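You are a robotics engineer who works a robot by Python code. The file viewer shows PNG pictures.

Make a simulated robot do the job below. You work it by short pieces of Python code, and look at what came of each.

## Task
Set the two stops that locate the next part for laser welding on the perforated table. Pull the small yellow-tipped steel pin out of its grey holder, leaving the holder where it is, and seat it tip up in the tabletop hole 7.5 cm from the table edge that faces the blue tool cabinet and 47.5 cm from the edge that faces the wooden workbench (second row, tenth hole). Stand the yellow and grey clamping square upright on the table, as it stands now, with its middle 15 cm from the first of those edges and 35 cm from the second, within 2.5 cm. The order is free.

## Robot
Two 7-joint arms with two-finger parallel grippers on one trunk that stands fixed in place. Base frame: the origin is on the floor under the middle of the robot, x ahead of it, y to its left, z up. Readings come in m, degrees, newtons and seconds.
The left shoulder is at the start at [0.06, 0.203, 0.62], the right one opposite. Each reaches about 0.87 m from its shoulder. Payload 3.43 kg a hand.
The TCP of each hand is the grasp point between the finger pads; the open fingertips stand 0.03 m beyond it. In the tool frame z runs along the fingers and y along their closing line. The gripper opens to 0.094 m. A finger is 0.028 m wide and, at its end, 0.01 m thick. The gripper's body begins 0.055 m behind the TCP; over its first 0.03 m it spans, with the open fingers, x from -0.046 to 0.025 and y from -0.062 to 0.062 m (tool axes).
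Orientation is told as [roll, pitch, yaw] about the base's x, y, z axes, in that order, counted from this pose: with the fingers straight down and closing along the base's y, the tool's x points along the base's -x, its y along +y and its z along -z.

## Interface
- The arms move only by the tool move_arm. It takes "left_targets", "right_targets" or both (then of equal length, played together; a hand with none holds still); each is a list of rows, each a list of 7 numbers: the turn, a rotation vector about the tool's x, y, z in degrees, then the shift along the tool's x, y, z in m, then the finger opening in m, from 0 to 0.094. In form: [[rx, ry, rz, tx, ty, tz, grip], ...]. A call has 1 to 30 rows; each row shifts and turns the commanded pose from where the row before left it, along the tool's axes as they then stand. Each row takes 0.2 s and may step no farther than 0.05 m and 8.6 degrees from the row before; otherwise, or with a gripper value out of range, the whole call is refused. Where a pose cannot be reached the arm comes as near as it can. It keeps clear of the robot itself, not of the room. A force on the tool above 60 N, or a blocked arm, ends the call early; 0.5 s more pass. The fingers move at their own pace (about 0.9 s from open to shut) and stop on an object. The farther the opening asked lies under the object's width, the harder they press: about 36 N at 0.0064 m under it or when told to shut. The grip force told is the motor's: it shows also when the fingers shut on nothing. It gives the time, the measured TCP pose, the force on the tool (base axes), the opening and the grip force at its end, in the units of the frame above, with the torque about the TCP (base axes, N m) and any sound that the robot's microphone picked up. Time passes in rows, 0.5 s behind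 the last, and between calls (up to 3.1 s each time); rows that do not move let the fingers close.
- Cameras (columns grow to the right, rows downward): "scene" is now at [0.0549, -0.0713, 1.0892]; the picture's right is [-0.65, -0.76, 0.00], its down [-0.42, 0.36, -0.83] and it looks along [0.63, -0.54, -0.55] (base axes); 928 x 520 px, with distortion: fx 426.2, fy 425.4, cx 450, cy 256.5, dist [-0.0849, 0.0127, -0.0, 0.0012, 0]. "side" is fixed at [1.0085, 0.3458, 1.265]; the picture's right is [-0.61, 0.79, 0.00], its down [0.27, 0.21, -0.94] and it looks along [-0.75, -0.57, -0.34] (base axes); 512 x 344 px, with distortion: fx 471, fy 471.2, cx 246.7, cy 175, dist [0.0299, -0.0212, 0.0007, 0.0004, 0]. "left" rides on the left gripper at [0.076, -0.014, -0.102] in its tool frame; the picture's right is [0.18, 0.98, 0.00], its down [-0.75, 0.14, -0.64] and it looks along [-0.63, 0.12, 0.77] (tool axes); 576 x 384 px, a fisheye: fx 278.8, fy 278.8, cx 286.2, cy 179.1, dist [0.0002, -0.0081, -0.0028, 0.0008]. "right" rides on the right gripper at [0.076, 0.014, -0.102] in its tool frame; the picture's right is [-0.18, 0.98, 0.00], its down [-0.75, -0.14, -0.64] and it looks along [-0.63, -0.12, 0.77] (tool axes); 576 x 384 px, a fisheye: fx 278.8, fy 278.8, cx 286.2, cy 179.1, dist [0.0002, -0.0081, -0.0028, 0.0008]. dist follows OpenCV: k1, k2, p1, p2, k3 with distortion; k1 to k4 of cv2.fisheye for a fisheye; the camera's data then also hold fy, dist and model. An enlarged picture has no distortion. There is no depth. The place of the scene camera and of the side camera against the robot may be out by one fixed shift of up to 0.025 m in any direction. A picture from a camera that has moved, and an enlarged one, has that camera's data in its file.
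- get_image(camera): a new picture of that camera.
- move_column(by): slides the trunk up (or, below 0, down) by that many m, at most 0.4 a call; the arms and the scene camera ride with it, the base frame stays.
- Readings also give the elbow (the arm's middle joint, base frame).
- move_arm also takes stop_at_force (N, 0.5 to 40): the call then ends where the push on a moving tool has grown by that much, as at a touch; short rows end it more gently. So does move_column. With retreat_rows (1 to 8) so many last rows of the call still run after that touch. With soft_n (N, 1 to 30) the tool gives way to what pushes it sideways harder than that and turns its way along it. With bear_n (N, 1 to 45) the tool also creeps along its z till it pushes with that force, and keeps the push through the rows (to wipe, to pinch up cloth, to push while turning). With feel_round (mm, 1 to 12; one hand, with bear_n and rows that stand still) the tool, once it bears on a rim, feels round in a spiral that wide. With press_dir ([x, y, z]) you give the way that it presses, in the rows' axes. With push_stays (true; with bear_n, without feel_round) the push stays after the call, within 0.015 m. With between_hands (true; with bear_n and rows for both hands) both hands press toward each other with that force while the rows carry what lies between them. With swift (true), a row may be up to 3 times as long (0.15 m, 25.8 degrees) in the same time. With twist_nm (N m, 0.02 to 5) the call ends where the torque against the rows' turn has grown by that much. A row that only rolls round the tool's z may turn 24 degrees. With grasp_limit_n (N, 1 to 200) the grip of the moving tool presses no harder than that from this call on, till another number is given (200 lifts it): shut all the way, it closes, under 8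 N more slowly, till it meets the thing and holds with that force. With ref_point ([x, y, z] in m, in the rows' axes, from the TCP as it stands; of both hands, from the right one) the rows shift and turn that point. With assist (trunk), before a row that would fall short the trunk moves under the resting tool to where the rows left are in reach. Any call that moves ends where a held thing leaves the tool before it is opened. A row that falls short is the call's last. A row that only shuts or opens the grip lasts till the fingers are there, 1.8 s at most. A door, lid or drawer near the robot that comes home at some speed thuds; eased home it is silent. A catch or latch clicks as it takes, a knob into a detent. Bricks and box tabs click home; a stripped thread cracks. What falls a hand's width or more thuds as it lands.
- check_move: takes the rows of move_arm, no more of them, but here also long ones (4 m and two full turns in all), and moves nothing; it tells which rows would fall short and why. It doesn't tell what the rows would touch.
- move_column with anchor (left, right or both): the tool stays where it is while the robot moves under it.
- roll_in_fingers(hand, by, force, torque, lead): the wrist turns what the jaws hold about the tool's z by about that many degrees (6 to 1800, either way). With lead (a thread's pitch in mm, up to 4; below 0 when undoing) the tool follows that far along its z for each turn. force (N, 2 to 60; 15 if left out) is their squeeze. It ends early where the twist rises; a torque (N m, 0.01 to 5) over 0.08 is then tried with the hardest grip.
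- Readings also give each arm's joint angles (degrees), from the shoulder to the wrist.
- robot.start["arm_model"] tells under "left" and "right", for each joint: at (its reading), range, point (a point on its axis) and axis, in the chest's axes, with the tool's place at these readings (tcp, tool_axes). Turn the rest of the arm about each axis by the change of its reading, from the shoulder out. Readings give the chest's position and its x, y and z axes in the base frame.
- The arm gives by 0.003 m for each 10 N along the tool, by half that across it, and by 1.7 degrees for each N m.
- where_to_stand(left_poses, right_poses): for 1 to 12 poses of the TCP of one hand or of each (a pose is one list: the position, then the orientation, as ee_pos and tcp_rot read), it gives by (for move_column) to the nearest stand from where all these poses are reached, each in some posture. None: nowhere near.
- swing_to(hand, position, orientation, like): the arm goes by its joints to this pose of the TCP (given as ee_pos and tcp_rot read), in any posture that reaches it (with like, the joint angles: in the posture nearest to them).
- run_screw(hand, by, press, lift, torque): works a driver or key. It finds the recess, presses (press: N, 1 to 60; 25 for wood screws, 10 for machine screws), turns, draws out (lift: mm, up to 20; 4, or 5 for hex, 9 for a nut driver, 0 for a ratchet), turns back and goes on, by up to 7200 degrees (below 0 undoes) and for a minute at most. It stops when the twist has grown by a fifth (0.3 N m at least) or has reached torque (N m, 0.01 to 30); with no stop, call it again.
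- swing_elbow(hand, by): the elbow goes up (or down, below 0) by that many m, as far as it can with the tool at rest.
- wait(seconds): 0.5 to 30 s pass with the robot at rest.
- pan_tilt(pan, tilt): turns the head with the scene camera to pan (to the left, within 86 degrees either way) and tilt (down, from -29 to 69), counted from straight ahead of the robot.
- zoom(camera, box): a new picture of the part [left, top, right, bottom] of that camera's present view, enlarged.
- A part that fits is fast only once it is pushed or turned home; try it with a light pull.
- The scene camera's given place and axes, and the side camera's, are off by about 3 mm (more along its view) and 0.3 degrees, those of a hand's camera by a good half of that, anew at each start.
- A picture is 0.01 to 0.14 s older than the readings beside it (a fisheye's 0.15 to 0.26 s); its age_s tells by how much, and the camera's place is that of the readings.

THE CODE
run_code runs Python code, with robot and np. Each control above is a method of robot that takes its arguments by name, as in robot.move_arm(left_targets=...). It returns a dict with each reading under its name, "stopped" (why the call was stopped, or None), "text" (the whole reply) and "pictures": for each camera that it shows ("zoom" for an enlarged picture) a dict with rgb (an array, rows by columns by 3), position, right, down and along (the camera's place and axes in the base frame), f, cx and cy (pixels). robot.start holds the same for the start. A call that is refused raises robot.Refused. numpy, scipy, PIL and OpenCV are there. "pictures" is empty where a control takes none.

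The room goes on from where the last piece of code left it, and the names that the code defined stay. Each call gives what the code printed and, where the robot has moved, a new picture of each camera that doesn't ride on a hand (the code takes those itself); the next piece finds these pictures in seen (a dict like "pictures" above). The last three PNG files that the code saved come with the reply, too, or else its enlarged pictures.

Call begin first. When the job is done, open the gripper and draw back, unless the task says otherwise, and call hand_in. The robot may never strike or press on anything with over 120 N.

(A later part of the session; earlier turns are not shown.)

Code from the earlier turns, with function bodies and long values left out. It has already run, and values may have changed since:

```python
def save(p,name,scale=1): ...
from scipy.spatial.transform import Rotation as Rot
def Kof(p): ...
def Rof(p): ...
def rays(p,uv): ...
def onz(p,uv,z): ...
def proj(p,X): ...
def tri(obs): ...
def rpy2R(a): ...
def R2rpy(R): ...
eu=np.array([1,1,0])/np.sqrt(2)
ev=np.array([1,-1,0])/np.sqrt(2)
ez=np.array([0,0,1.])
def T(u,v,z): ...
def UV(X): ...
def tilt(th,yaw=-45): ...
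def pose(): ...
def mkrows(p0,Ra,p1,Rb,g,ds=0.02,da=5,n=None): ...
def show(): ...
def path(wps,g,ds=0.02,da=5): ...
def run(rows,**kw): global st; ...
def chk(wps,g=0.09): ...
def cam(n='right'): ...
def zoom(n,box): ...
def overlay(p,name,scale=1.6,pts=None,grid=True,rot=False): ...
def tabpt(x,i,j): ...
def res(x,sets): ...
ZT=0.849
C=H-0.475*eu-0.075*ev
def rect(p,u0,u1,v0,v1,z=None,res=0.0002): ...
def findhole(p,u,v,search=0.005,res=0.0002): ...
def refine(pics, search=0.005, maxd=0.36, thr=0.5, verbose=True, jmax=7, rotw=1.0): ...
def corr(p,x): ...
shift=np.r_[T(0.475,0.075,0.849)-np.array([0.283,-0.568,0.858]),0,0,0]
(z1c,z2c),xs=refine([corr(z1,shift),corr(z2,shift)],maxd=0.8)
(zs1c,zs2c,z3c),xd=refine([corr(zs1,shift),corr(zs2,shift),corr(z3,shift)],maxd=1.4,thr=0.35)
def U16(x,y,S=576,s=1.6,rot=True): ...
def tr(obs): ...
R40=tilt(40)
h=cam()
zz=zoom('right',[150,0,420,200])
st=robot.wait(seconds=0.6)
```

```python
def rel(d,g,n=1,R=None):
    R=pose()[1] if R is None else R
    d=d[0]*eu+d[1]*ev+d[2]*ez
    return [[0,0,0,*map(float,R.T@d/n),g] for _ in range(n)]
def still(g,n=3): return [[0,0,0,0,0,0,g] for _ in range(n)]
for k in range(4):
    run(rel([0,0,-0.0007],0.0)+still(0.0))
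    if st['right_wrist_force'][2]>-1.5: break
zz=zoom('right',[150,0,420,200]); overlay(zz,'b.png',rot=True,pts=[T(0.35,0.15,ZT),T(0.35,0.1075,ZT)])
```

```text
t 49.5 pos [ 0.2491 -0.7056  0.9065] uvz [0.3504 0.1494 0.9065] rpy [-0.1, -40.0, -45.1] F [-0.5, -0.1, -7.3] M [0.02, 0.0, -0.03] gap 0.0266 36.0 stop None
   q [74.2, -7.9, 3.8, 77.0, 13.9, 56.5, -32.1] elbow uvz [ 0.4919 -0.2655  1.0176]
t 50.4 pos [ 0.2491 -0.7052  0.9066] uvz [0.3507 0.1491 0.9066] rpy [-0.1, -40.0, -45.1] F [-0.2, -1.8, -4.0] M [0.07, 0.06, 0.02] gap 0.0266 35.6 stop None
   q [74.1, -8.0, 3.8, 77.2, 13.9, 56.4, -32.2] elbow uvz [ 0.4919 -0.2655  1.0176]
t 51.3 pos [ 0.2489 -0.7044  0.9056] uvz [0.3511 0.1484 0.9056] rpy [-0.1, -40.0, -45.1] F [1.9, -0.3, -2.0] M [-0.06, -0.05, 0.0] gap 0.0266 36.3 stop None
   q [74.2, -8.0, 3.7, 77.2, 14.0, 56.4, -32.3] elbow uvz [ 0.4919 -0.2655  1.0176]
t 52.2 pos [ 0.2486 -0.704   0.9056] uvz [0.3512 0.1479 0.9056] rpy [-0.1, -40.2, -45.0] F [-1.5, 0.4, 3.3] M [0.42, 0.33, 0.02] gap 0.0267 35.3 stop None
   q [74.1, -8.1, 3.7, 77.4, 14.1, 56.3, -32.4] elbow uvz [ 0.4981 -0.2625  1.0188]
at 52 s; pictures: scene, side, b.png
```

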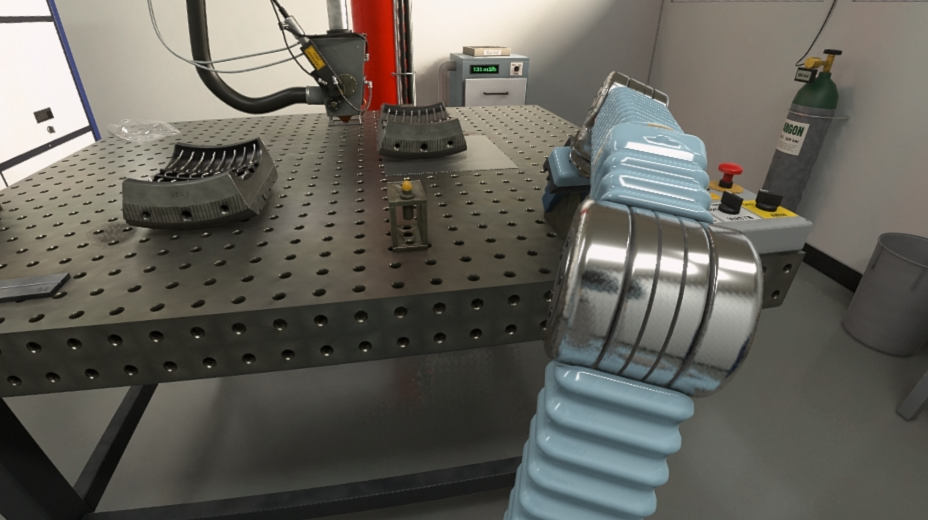

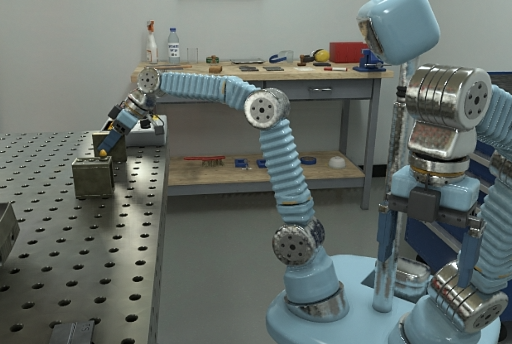

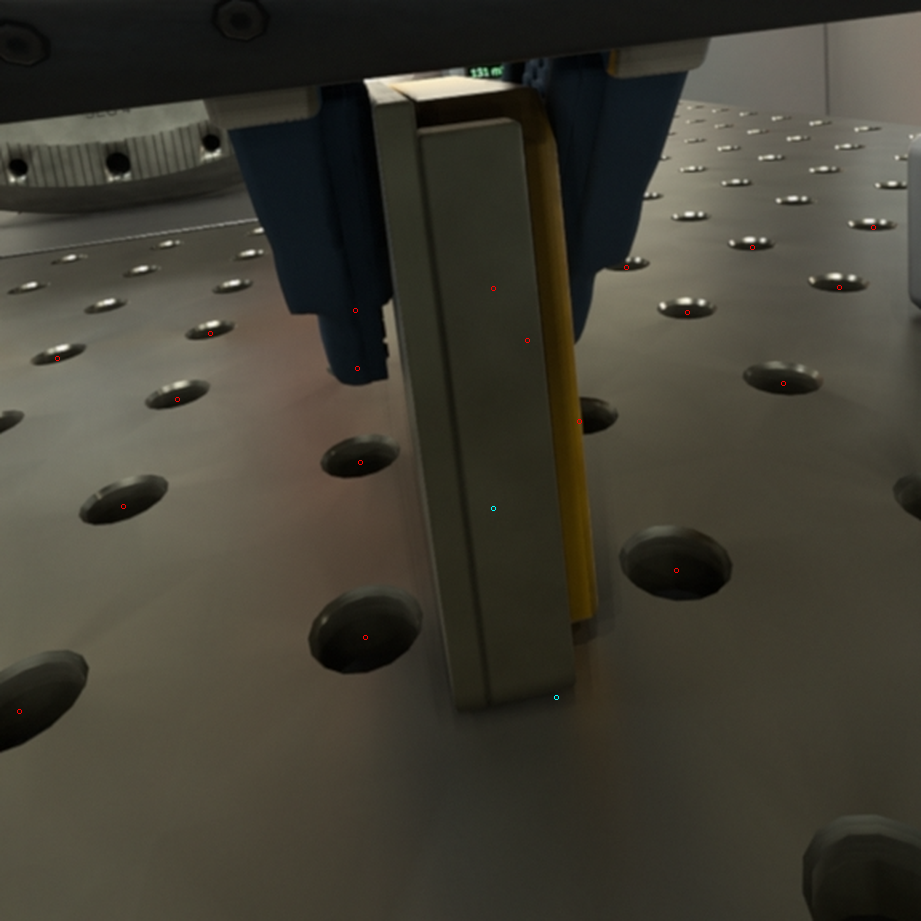

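```python
run([[0,0,0,0,0,0,0.034]]+still(0.034,2)+[[0,0,0,0,0,0,0.065]]+still(0.065,2))
p,R=pose()
run(path([(p-0.09*R40[:,2],R40)],0.065,ds=0.01))
run(path([(T(0.40,0.03,0.985),tilt(35)),(T(0.475,0.03,0.95),tilt(30))],0.065,ds=0.015))
h6=cam(); overlay(h6,'a.png',rot=True)
zsq=zoom('side',[60,95,200,189]); save(zsq,'b.png',2)
```

```text
t 54.9 pos [ 0.249  -0.7048  0.9063] uvz [0.3509 0.1488 0.9063] rpy [-0.1, -39.9, -45.1] F [0.3, -0.5, 0.1] M [0.0, -0.01, 0.01] gap 0.0648 0.0 stop None
   q [74.1, -8.1, 3.6, 77.3, 13.9, 56.6, -32.2] elbow uvz [ 0.4951 -0.2646  1.0191]
t 57.6 pos [ 0.2092 -0.6648  0.9719] uvz [0.351  0.0923 0.9719] rpy [-0.1, -39.9, -45.1] F [0.0, -0.7, 0.2] M [-0.02, 0.01, 0.04] gap 0.0648 0.0 stop None
   q [73.8, -14.0, -0.2, 72.2, 15.2, 68.0, -32.8] elbow uvz [ 0.5087 -0.296   1.0272]
t 60.5 pos [ 0.2509 -0.5352  0.9504] uvz [0.4722 0.0302 0.9504] rpy [0.1, -30.3, -44.6] F [-0.9, -0.6, 0.9] M [0.03, 0.01, 0.02] gap 0.0648 0.1 stop None
   q [77.0, -28.3, 15.2, 88.8, 7.8, 71.9, -19.2] elbow uvz [ 0.5686 -0.3651  1.0322]
at 61 s; pictures: scene, side, a.png, b.png
```

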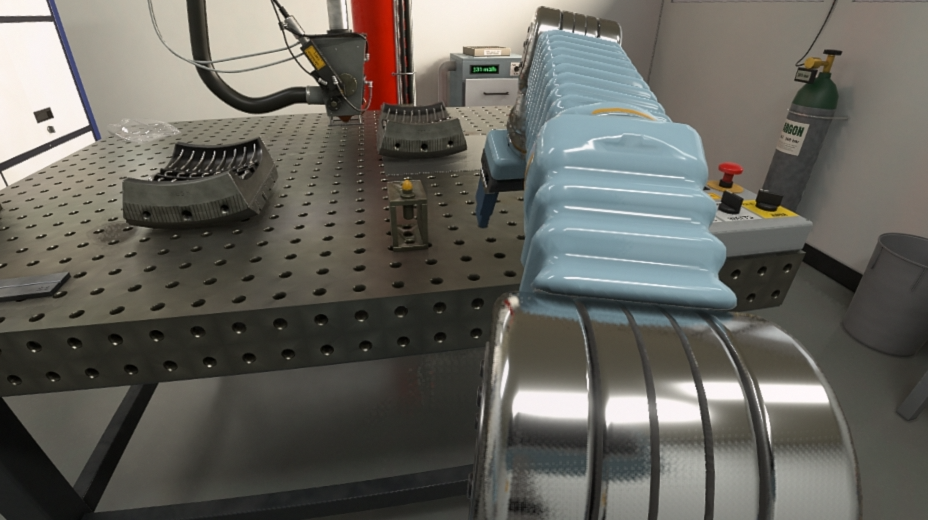

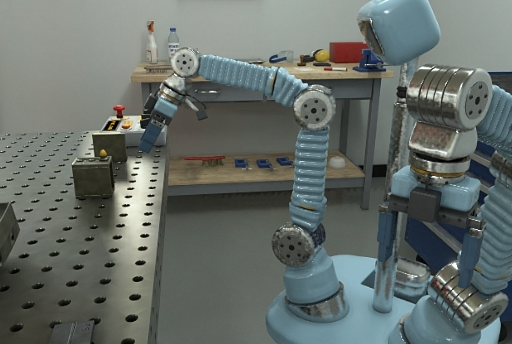

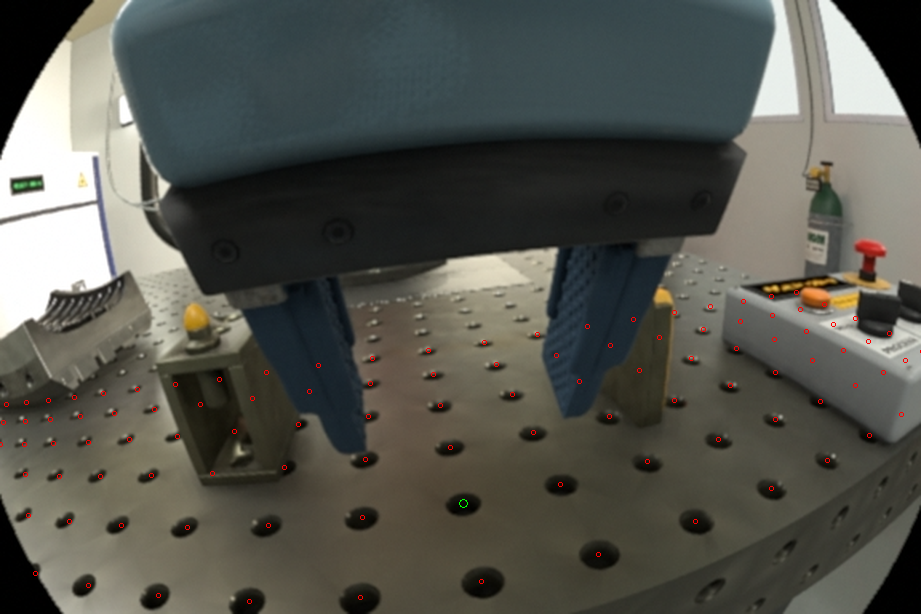

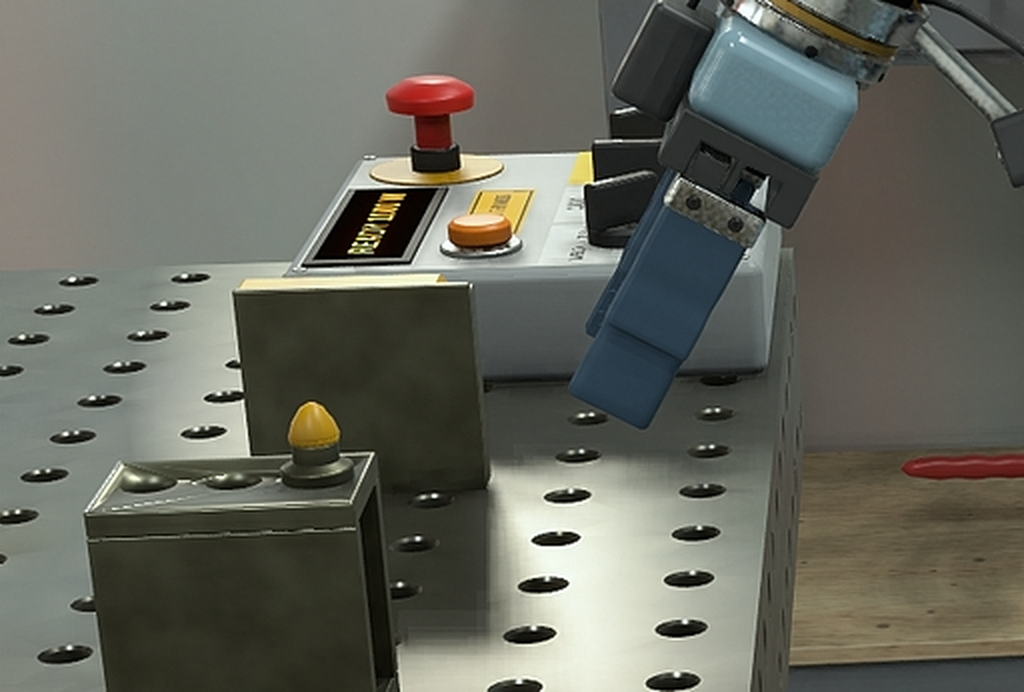

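```python
def onplane(p,uv,axis,val):
    d=rays(p,uv); n={'u':eu,'v':ev}[axis]; o=p['position']
    t=(val-(o-C)@n)/(d@n); return UV(o+d*t[:,None])
def sidec(p): return corr(corr(p,shift),xd)
zsqc=sidec(zsq)
print('square top corners',UV(onz(zsqc,np.array([[233,293],[471,287]])/2-.25,0.9283)),'bottom',UV(onz(zsqc,np.array([[487,488]])/2-.25,ZT)))
P=onplane(zsqc,np.array([[568,388],[646,432],[609,326],[682,363]])/2-.25,'u',0.4722+0.042)
p,R=pose()
print('finger corners uvz',P); print('in tool',[(R.T@(T(*x)-p)).round(4) for x in P])
pp=zoom('side',[84,140,124,170]); ppc=sidec(pp); save(pp,'a.png',2)
robot.pan_tilt(pan=-52,tilt=22)
sc=cam('scene'); q=proj(sc,[0.4051,-0.5141,0.945])[0]; print(q)
zz=zoom('scene',[q[0]-75,q[1]-42,q[0]+75,q[1]+42]); save(zz,'b.png',1.5)
z5=zz
print('pin from z1', onplane(z1c,[[469,113],[445,150],[490,150],[444,167],[487,167],[431,180],[495,180],[431,187],[495,187],[430,280],[477,280]],'v',0.1235))
```

```text
square top corners [[0.3634 0.1898 0.9283]
 [0.3659 0.1042 0.9283]] bottom [[0.3618 0.1055 0.849 ]]
finger corners uvz [[0.5142 0.0568 0.9309]
 [0.5142 0.0325 0.9147]
 [0.5142 0.042  0.9516]
 [0.5142 0.0192 0.9381]]
in tool [array([-0.0134,  0.0418,  0.0305]), array([0.0157, 0.042 , 0.0322]), array([-0.011 ,  0.0419,  0.0052]), array([0.0154, 0.0421, 0.0053])]
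[432.7046 264.2653]
pin from z1 [[0.6003 0.1235 0.9543]
 [0.6069 0.1235 0.9425]
 [0.5921 0.1235 0.9428]
 [0.6066 0.1235 0.937 ]
 [0.5925 0.1235 0.9373]
 [0.6105 0.1235 0.9327]
 [0.5893 0.1235 0.9331]
 [0.6102 0.1235 0.9304]
 [0.589  0.1235 0.9308]
 [0.6074 0.1235 0.8988]
 [0.5913 0.1235 0.8992]]
at 62 s; pictures: scene, side, a.png, b.png
```

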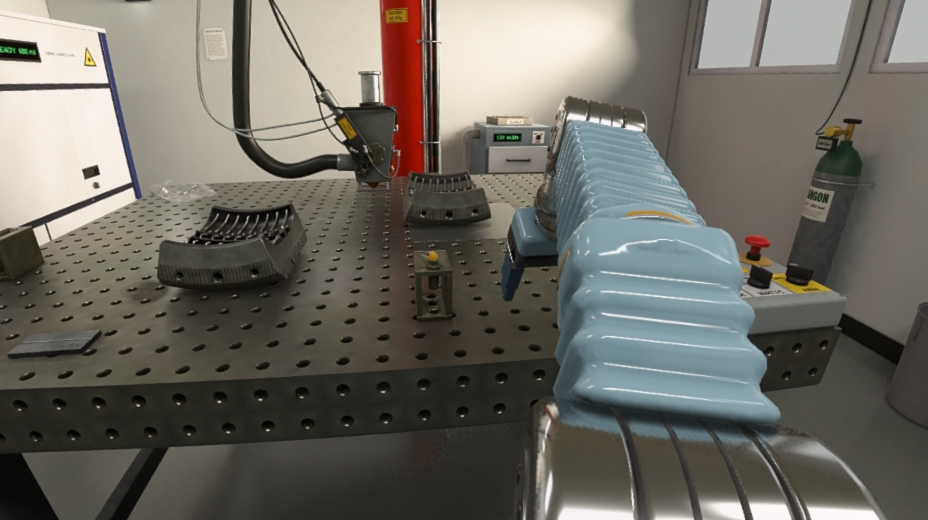

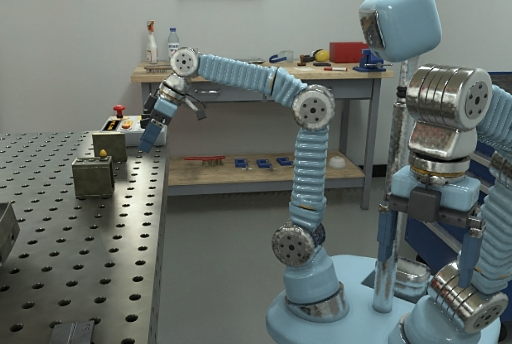

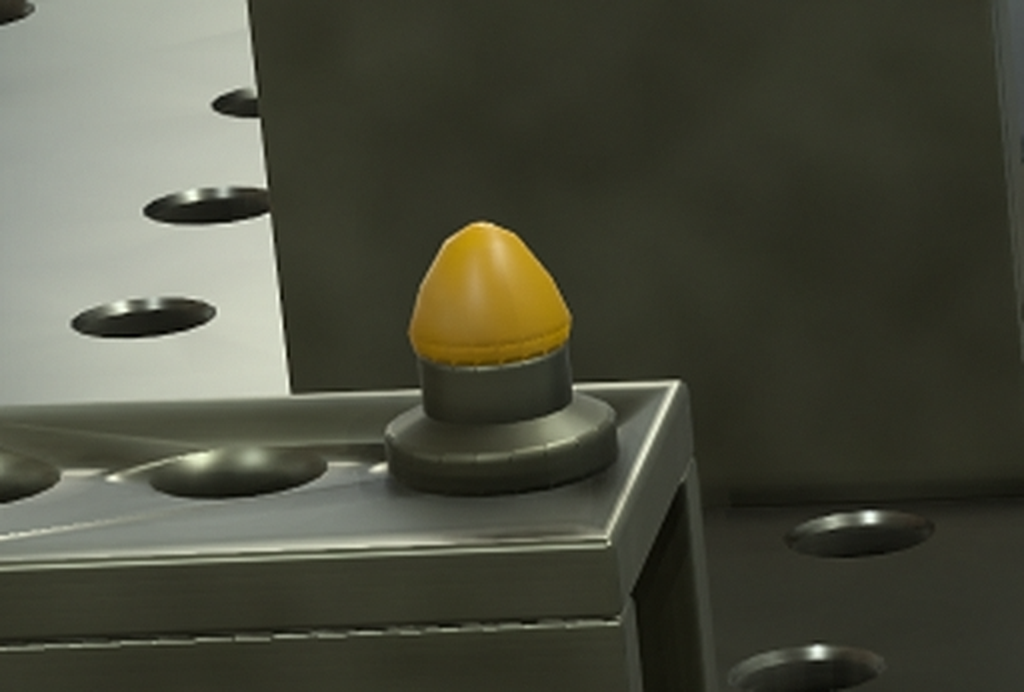

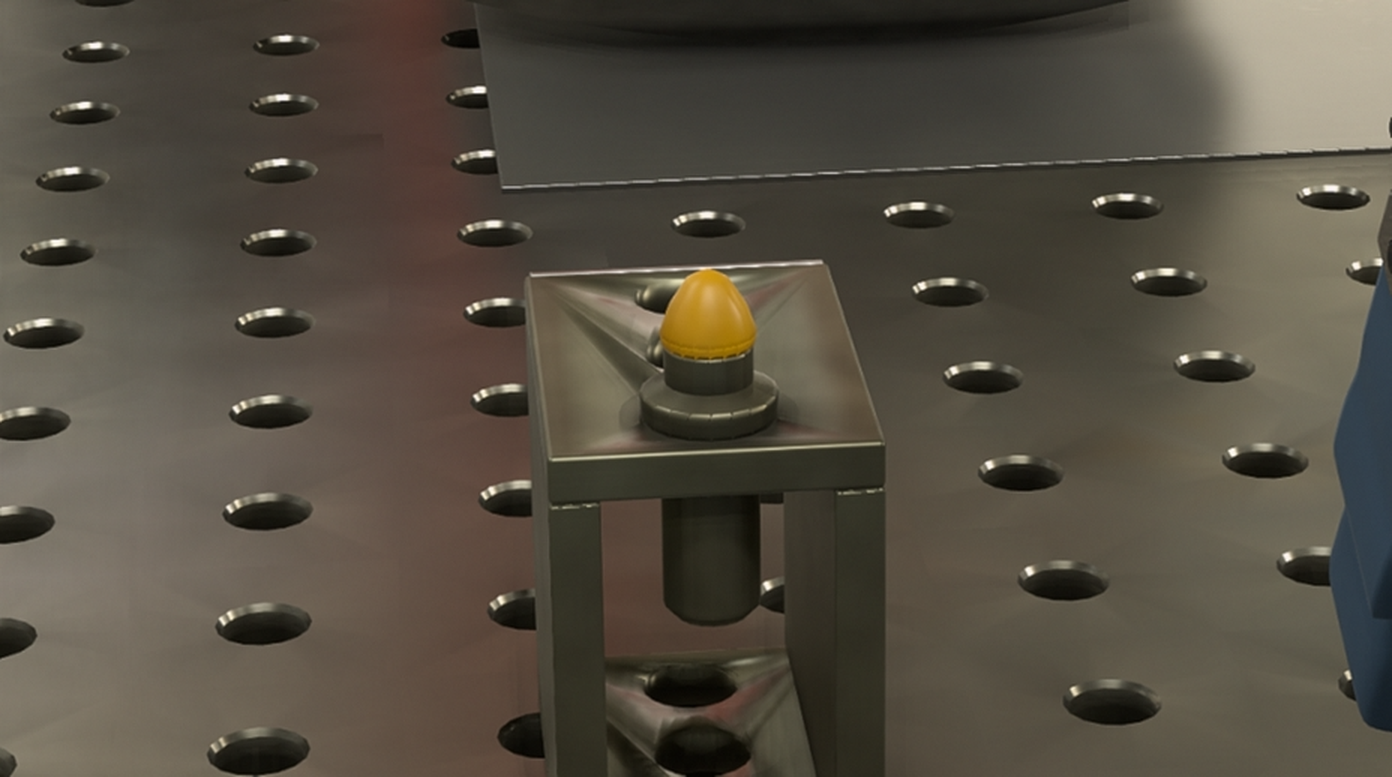

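```python
print(onplane(ppc,np.array([[482,222],[409,330],[572,322],[385,440],[617,425],[390,470],[620,455]])/2-.25,'u',0.600))
R30=tilt(30)
GP=T(0.600,0.1185,0.968)
chk([(T(0.50,0.03,0.99),R30),(T(0.6,0.07,0.995),R30),(GP+0.02*ez,R30),(GP,R30),(GP+0.055*ez,R30),(T(0.475,0.07,1.02),R30),(T(0.475,0.07,0.888),R30)])
run(path([(T(0.49,0.03,0.99),R30),(T(0.6,0.07,1.0),R30),(GP+0.025*ez,R30)],0.036,ds=0.012)+still(0.036,3))
zz=zoom('right',[216,40,356,180]); overlay(zz,'a.png',rot=True,pts=[T(0.6,0.1235,0.9543)])
pp=zoom('side',[76,125,136,170]); save(pp,'b.png',2)
```

```text
[[0.6    0.1242 0.9541]
 [0.6    0.132  0.9435]
 [0.6    0.1167 0.9437]
 [0.6    0.1354 0.9325]
 [0.6    0.1135 0.9331]
 [0.6    0.1353 0.9295]
 [0.6    0.1135 0.9301]]
every row is in reach
t 66.1 pos [ 0.4044 -0.5067  0.9938] uvz [0.6009 0.1186 0.9938] rpy [0.0, -30.0, -45.1] F [0.3, -0.1, 0.8] M [0.01, 0.0, -0.01] gap 0.0358 0.1 stop None
   q [102.0, -14.8, 64.7, 63.8, -6.5, 80.5, 6.9] elbow uvz [ 0.5641 -0.2678  1.0265]
at 66 s; pictures: scene, side, a.png, b.png
```

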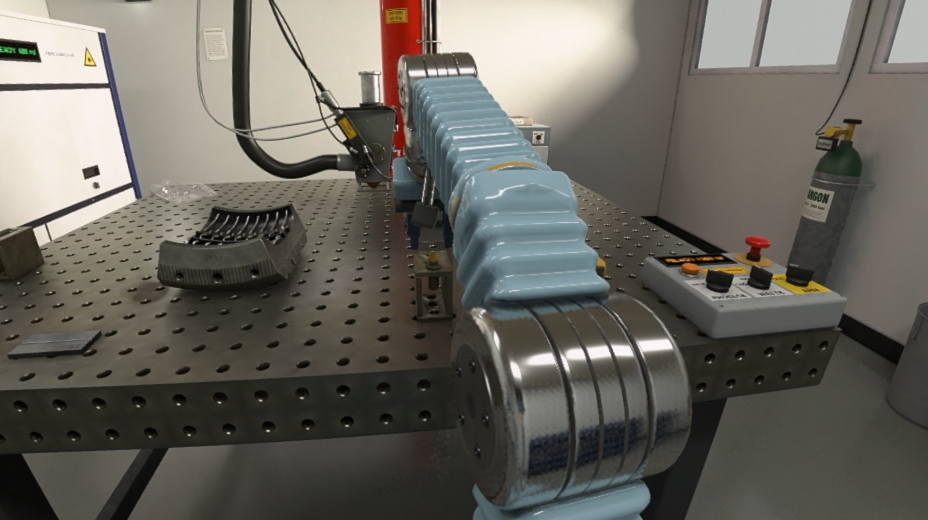

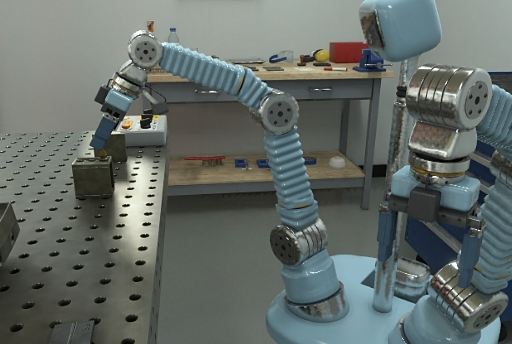

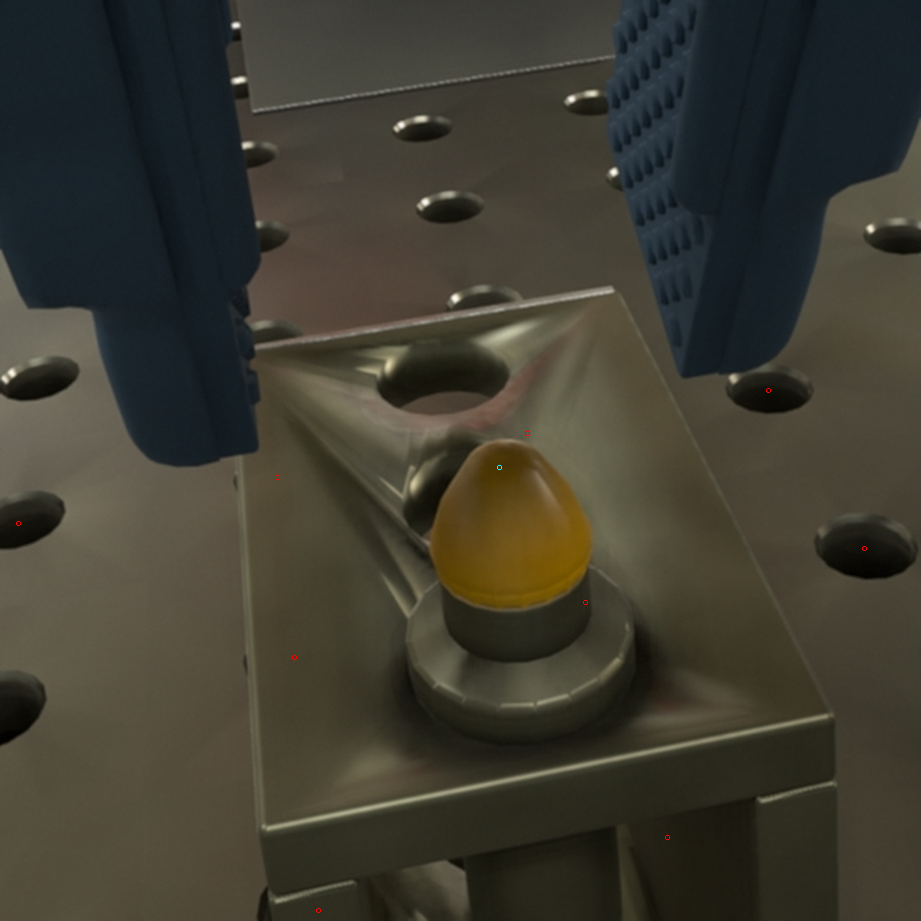

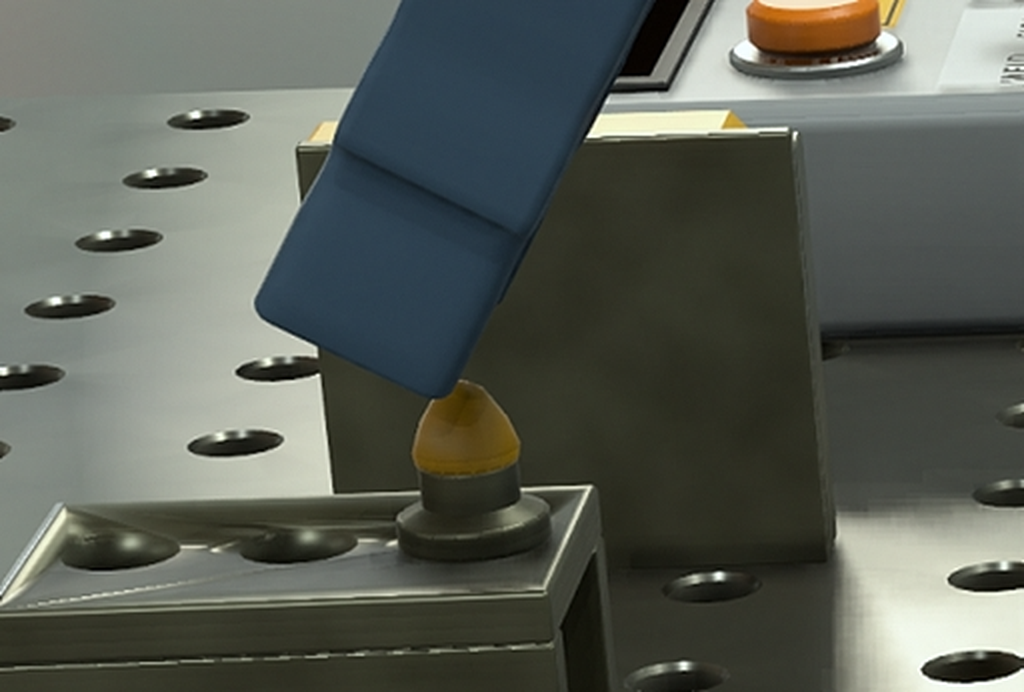

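```python
def loc(boxes=([110,0,290,180],[290,0,470,180]),**kw):
    ps=[zoom('right',b) for b in boxes]
    pc,x=refine(ps,search=0.004,maxd=0.42,**kw)
    return pc,x
pc,x=loc()
zzc=corr(zz,x); ppc=sidec(pp)
print('pin tip',tr([(zzc,U16(504,447)),(ppc,[463/2-.25,382/2-.25])]))
print('flange centre (hand)',UV(onz(zzc,[U16(406,650),U16(635,625)],0.9328)))
print('left corner',tr([(zzc,U16(200,464)),(ppc,[440/2-.25,398/2-.25])]))
print('side corner',onplane(ppc,[[440/2,398/2],[256/2,306/2]],'u',0.6009+0.018+0.006))
for zc_ in (0.959,0.960,0.961):
    print(UV(onz(zzc,[U16(257,450),U16(683,377)],zc_)))
```

```text
holes 30 shift uvz mm [ 0.9207 -0.0753 -1.4388] rot uvz deg [-0.0541 -0.1683 -0.0248] err mrad med/max 0.24 0.61
pin tip (array([0.5999, 0.1242, 0.954 ]), array([0.47, 0.47]))
flange centre (hand) [[0.6108 0.126  0.9328]
 [0.5892 0.1236 0.9328]]
left corner (array([0.6263, 0.1227, 0.9591]), array([0.13, 0.13]))
side corner [[0.6249 0.1228 0.9585]
 [0.6249 0.1464 0.9729]]
[[0.6214 0.1237 0.959 ]
 [0.5834 0.1236 0.959 ]]
[[0.6213 0.1222 0.96  ]
 [0.5838 0.1221 0.96  ]]
[[0.6213 0.1208 0.961 ]
 [0.5842 0.1207 0.961 ]]
at 66 s; pictures: 080_zoom.png, 081_zoom.png
```

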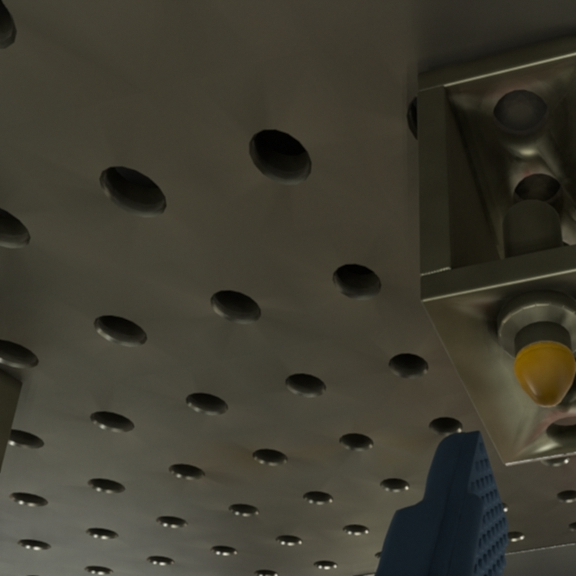

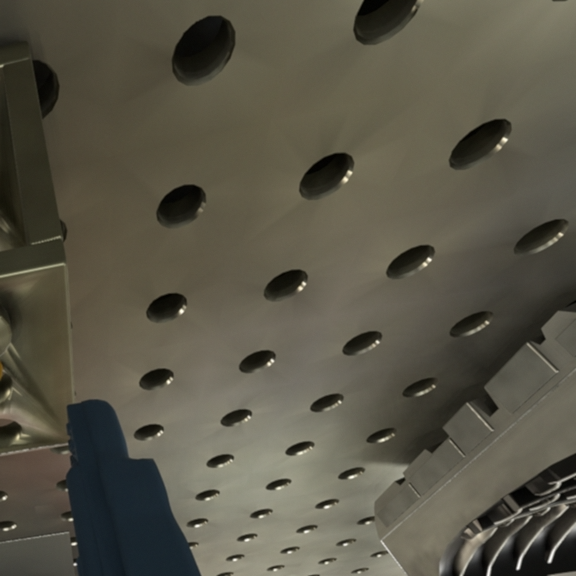

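```python
Fc=Rof(zzc)@(T(0.6024,0.1232,0.9592)-zzc['position'])
def tipnow(pc): return UV(pc[0]['position']+Rof(pc[0]).T@Fc)
def toolR(pc,x): return Rot.from_rotvec(x[3:]).as_matrix()@pose()[1]
run(rel([-0.0024,-0.0007,-0.008],0.036,n=3)+rel([0,0,-0.014],0.036,n=6)+still(0.036),stop_at_force=4)
pc,x=loc(); print('tip',tipnow(pc),R2rpy(toolR(pc,x)))
zz=zoom('right',[216,70,356,210]); overlay(zz,'a.png',rot=True,grid=False)
pp=zoom('side',[76,125,136,170]); save(pp,'b.png',2)
```

```text
t 68.7 pos [ 0.4021 -0.5076  0.9707] uvz [0.5986 0.1176 0.9707] rpy [0.0, -30.0, -45.1] F [-0.6, -0.5, 0.7] M [0.04, 0.01, 0.0] gap 0.0358 0.1 stop None
   q [96.9, -17.0, 57.3, 71.0, -4.0, 75.5, 5.5] elbow uvz [ 0.5692 -0.2821  1.0338]
holes 28 shift uvz mm [ 0.627   0.2896 -0.0833] rot uvz deg [-0.0087 -0.1441  0.046 ] err mrad med/max 0.28 1.14
tip [0.6002 0.1211 0.9372] [ -0.1664 -30.0088 -44.9708]
at 69 s; pictures: scene, side, a.png, b.png
```

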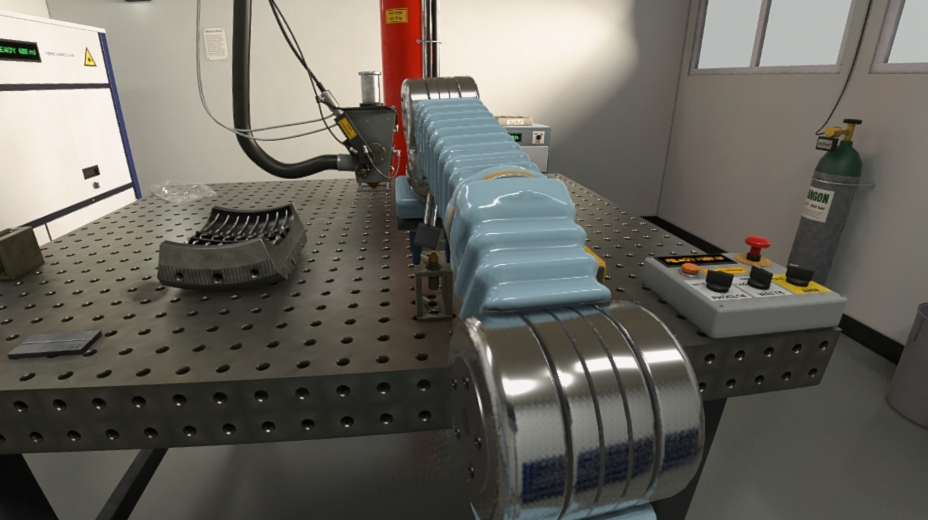

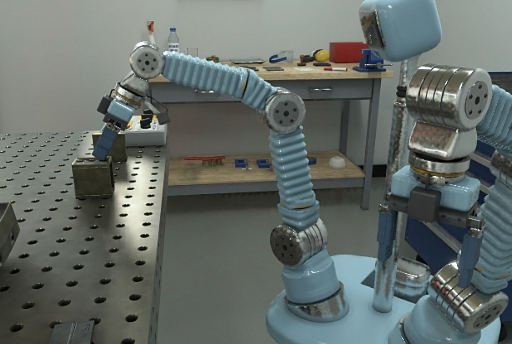

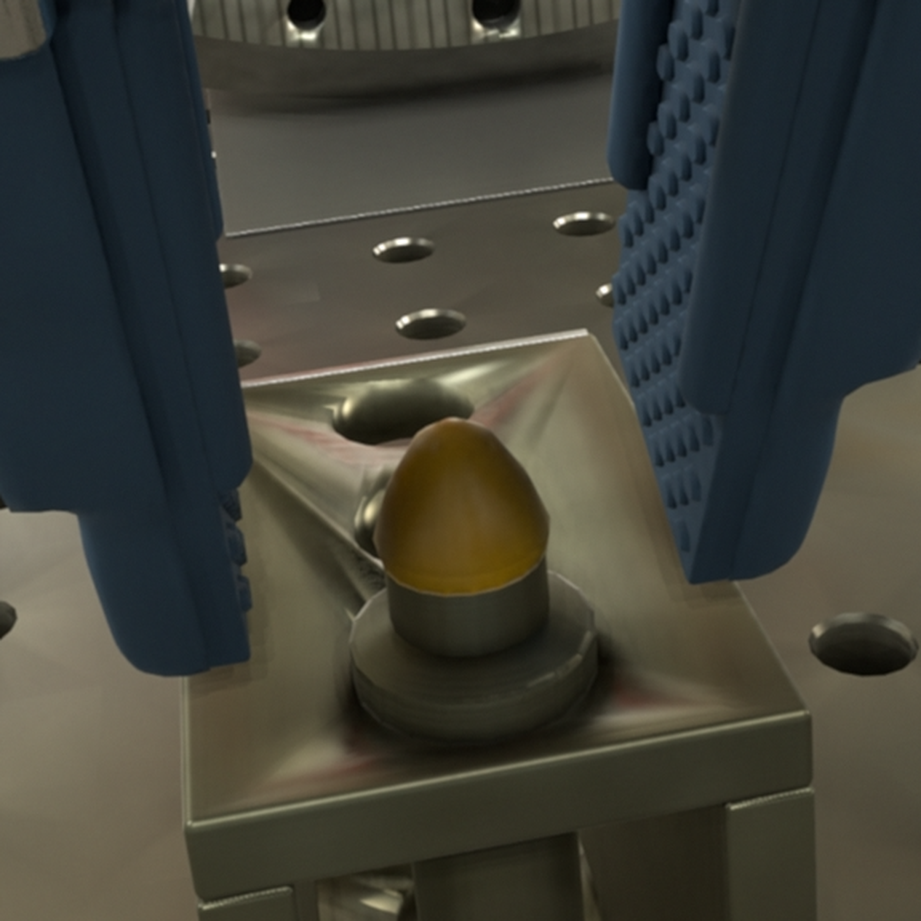

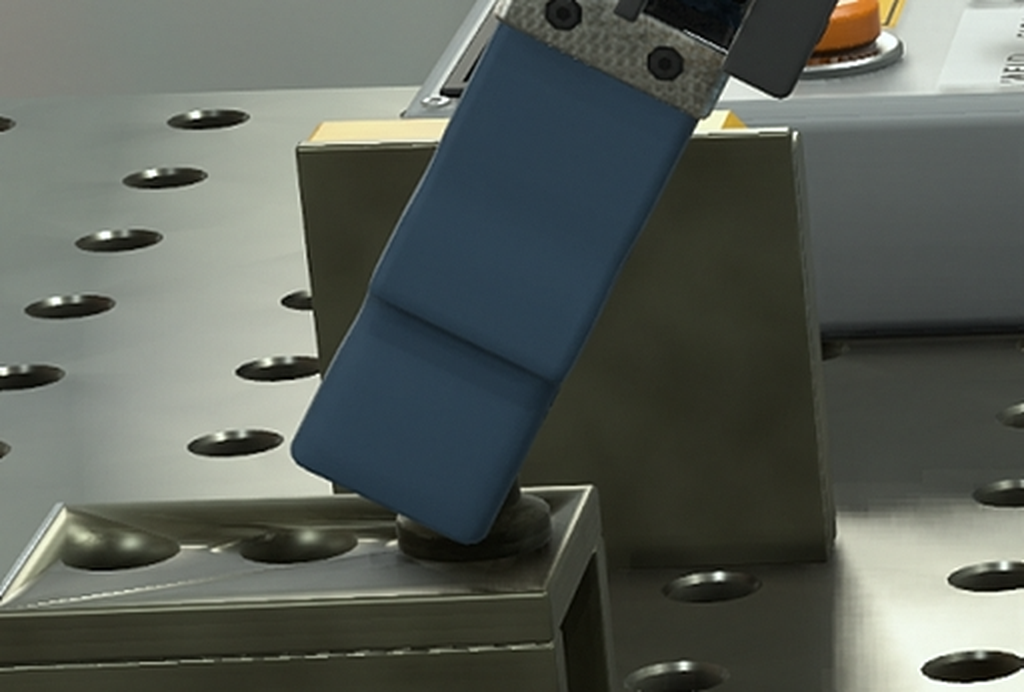

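```python
run(rel([-0.0002,0.0007,-0.002],0.036,n=2)+still(0.036),stop_at_force=4)
run(still(0.019,1)+still(0.019,3))
pc,x=loc(); print('tip',tipnow(pc),R2rpy(toolR(pc,x)))
zz=zoom('right',[216,70,356,210]); overlay(zz,'a.png',rot=True,grid=False)
```

```text
t 69.9 pos [ 0.4029 -0.509   0.9677] uvz [0.5982 0.1191 0.9677] rpy [0.0, -30.0, -45.1] F [-0.6, 0.0, 0.8] M [-0.01, 0.02, -0.01] gap 0.0358 0.1 stop None
   q [97.0, -16.9, 57.4, 71.4, -4.1, 75.0, 5.5] elbow uvz [ 0.5692 -0.2821  1.0338]
t 71.1 pos [ 0.403  -0.5089  0.9678] uvz [0.5983 0.1191 0.9678] rpy [-0.1, -30.0, -45.1] F [-0.1, 0.0, 0.8] M [-0.02, 0.01, -0.01] gap 0.0187 0.4 stop None
   q [97.0, -16.9, 57.5, 71.4, -4.2, 75.1, 5.6] elbow uvz [ 0.5699 -0.2819  1.0304]
holes 28 shift uvz mm [ 0.6829  0.3916 -1.647 ] rot uvz deg [ 0.0285 -0.047   0.0621] err mrad med/max 0.24 1.08
tip [0.6001 0.1224 0.9345] [ -0.1543 -29.9716 -45.0107]
at 71 s; pictures: scene, side, a.png
```

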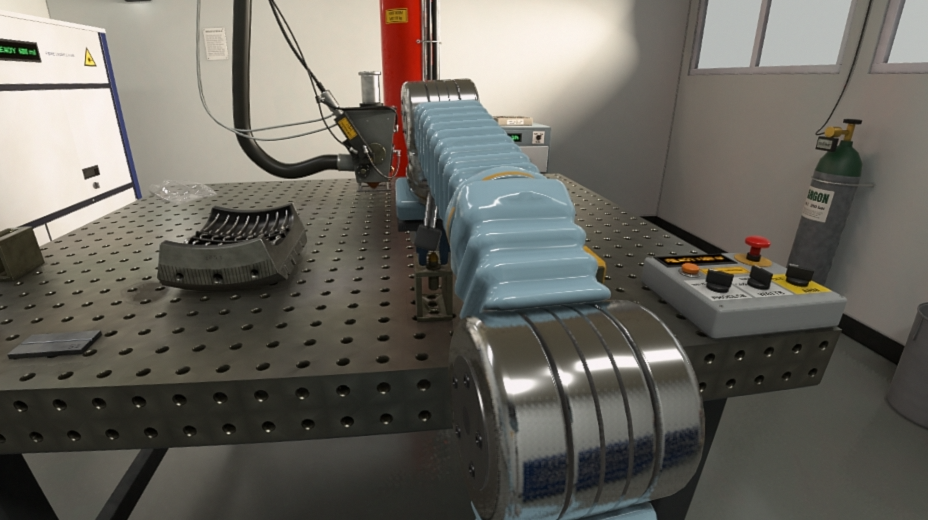

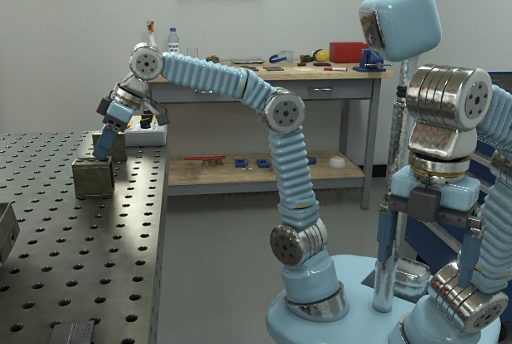

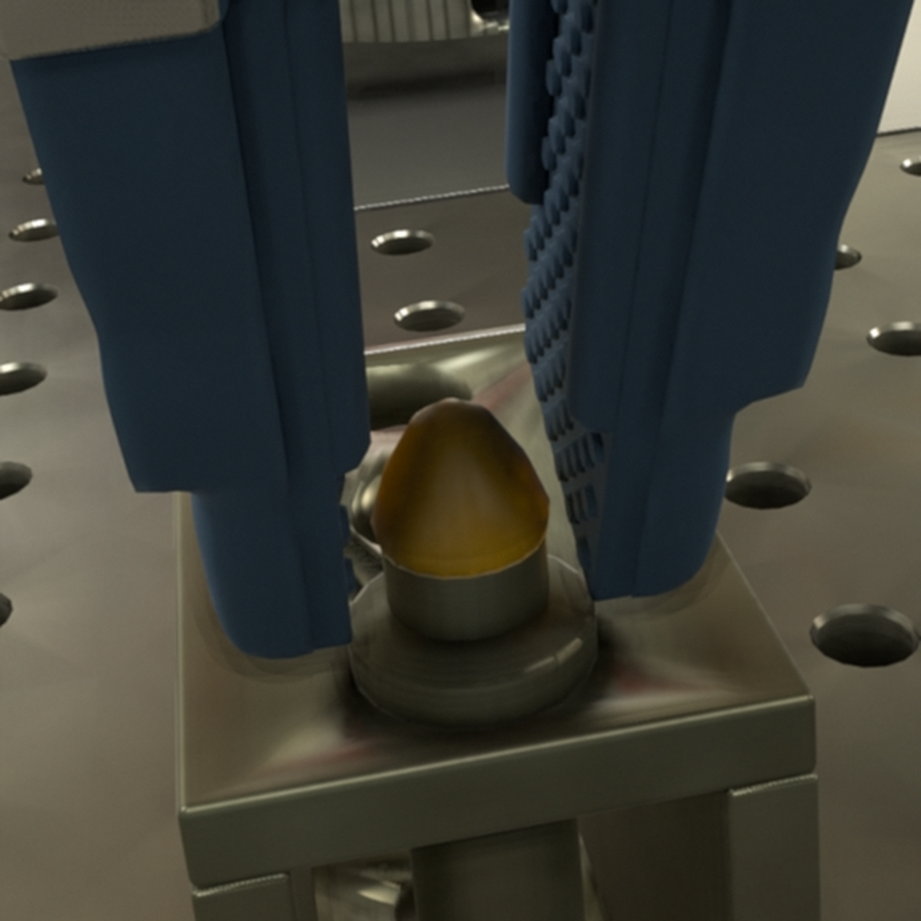

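```python
run(still(0.0,1)+still(0.0,4))
pc,x=loc(); tip_grasp=tipnow(pc); print('tip',tip_grasp,R2rpy(toolR(pc,x)))
pcg=pc
zg=zoom('right',[216,40,356,180]); overlay(zg,'a.png',rot=True,grid=False)
run(rel([0,0,0.006],0.0,n=6)+still(0.0),stop_at_force=6)
pc,x=loc(); print('tip',tipnow(pc),R2rpy(toolR(pc,x)))
zz=zoom('right',[216,40,356,180]); overlay(zz,'b.png',rot=True,grid=False)
pp=zoom('side',[66,135,136,200]); save(pp,'c.png',2)
```

```text
t 72.5 pos [ 0.4031 -0.5069  0.9692] uvz [0.5998 0.1178 0.9692] rpy [-0.1, -30.0, -45.1] F [-0.5, -0.2, 3.7] M [0.0, 0.01, 0.0] gap 0.0138 36.5 stop None
   q [97.1, -16.9, 57.7, 71.2, -4.3, 75.2, 5.7] elbow uvz [ 0.5715 -0.2802  1.0295]
holes 29 shift uvz mm [ 0.3529  0.2741 -1.3801] rot uvz deg [ 0.0162 -0.0824 -0.0241] err mrad med/max 0.2 0.86
tip [0.6005 0.1221 0.9357] [ -0.1951 -29.984  -45.0766]
t 74.5 pos [ 0.4032 -0.5078  0.974 ] uvz [0.5992 0.1185 0.974 ] rpy [-0.1, -29.9, -45.0] F [-0.8, -0.8, -0.4] M [-0.02, 0.07, -0.01] gap 0.0138 35.8 stop None
   q [97.9, -16.3, 59.1, 69.6, -5.0, 76.4, 6.1] elbow uvz [ 0.5678 -0.2756  1.0283]
holes 30 shift uvz mm [ 0.4559 -0.2336 -0.6116] rot uvz deg [-0.0091 -0.0294 -0.0217] err mrad med/max 0.28 1.56
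tip [0.6006 0.1224 0.9402] [ -0.1339 -29.9091 -45.0048]
at 75 s; pictures: scene, side, a.png, b.png, c.png
```

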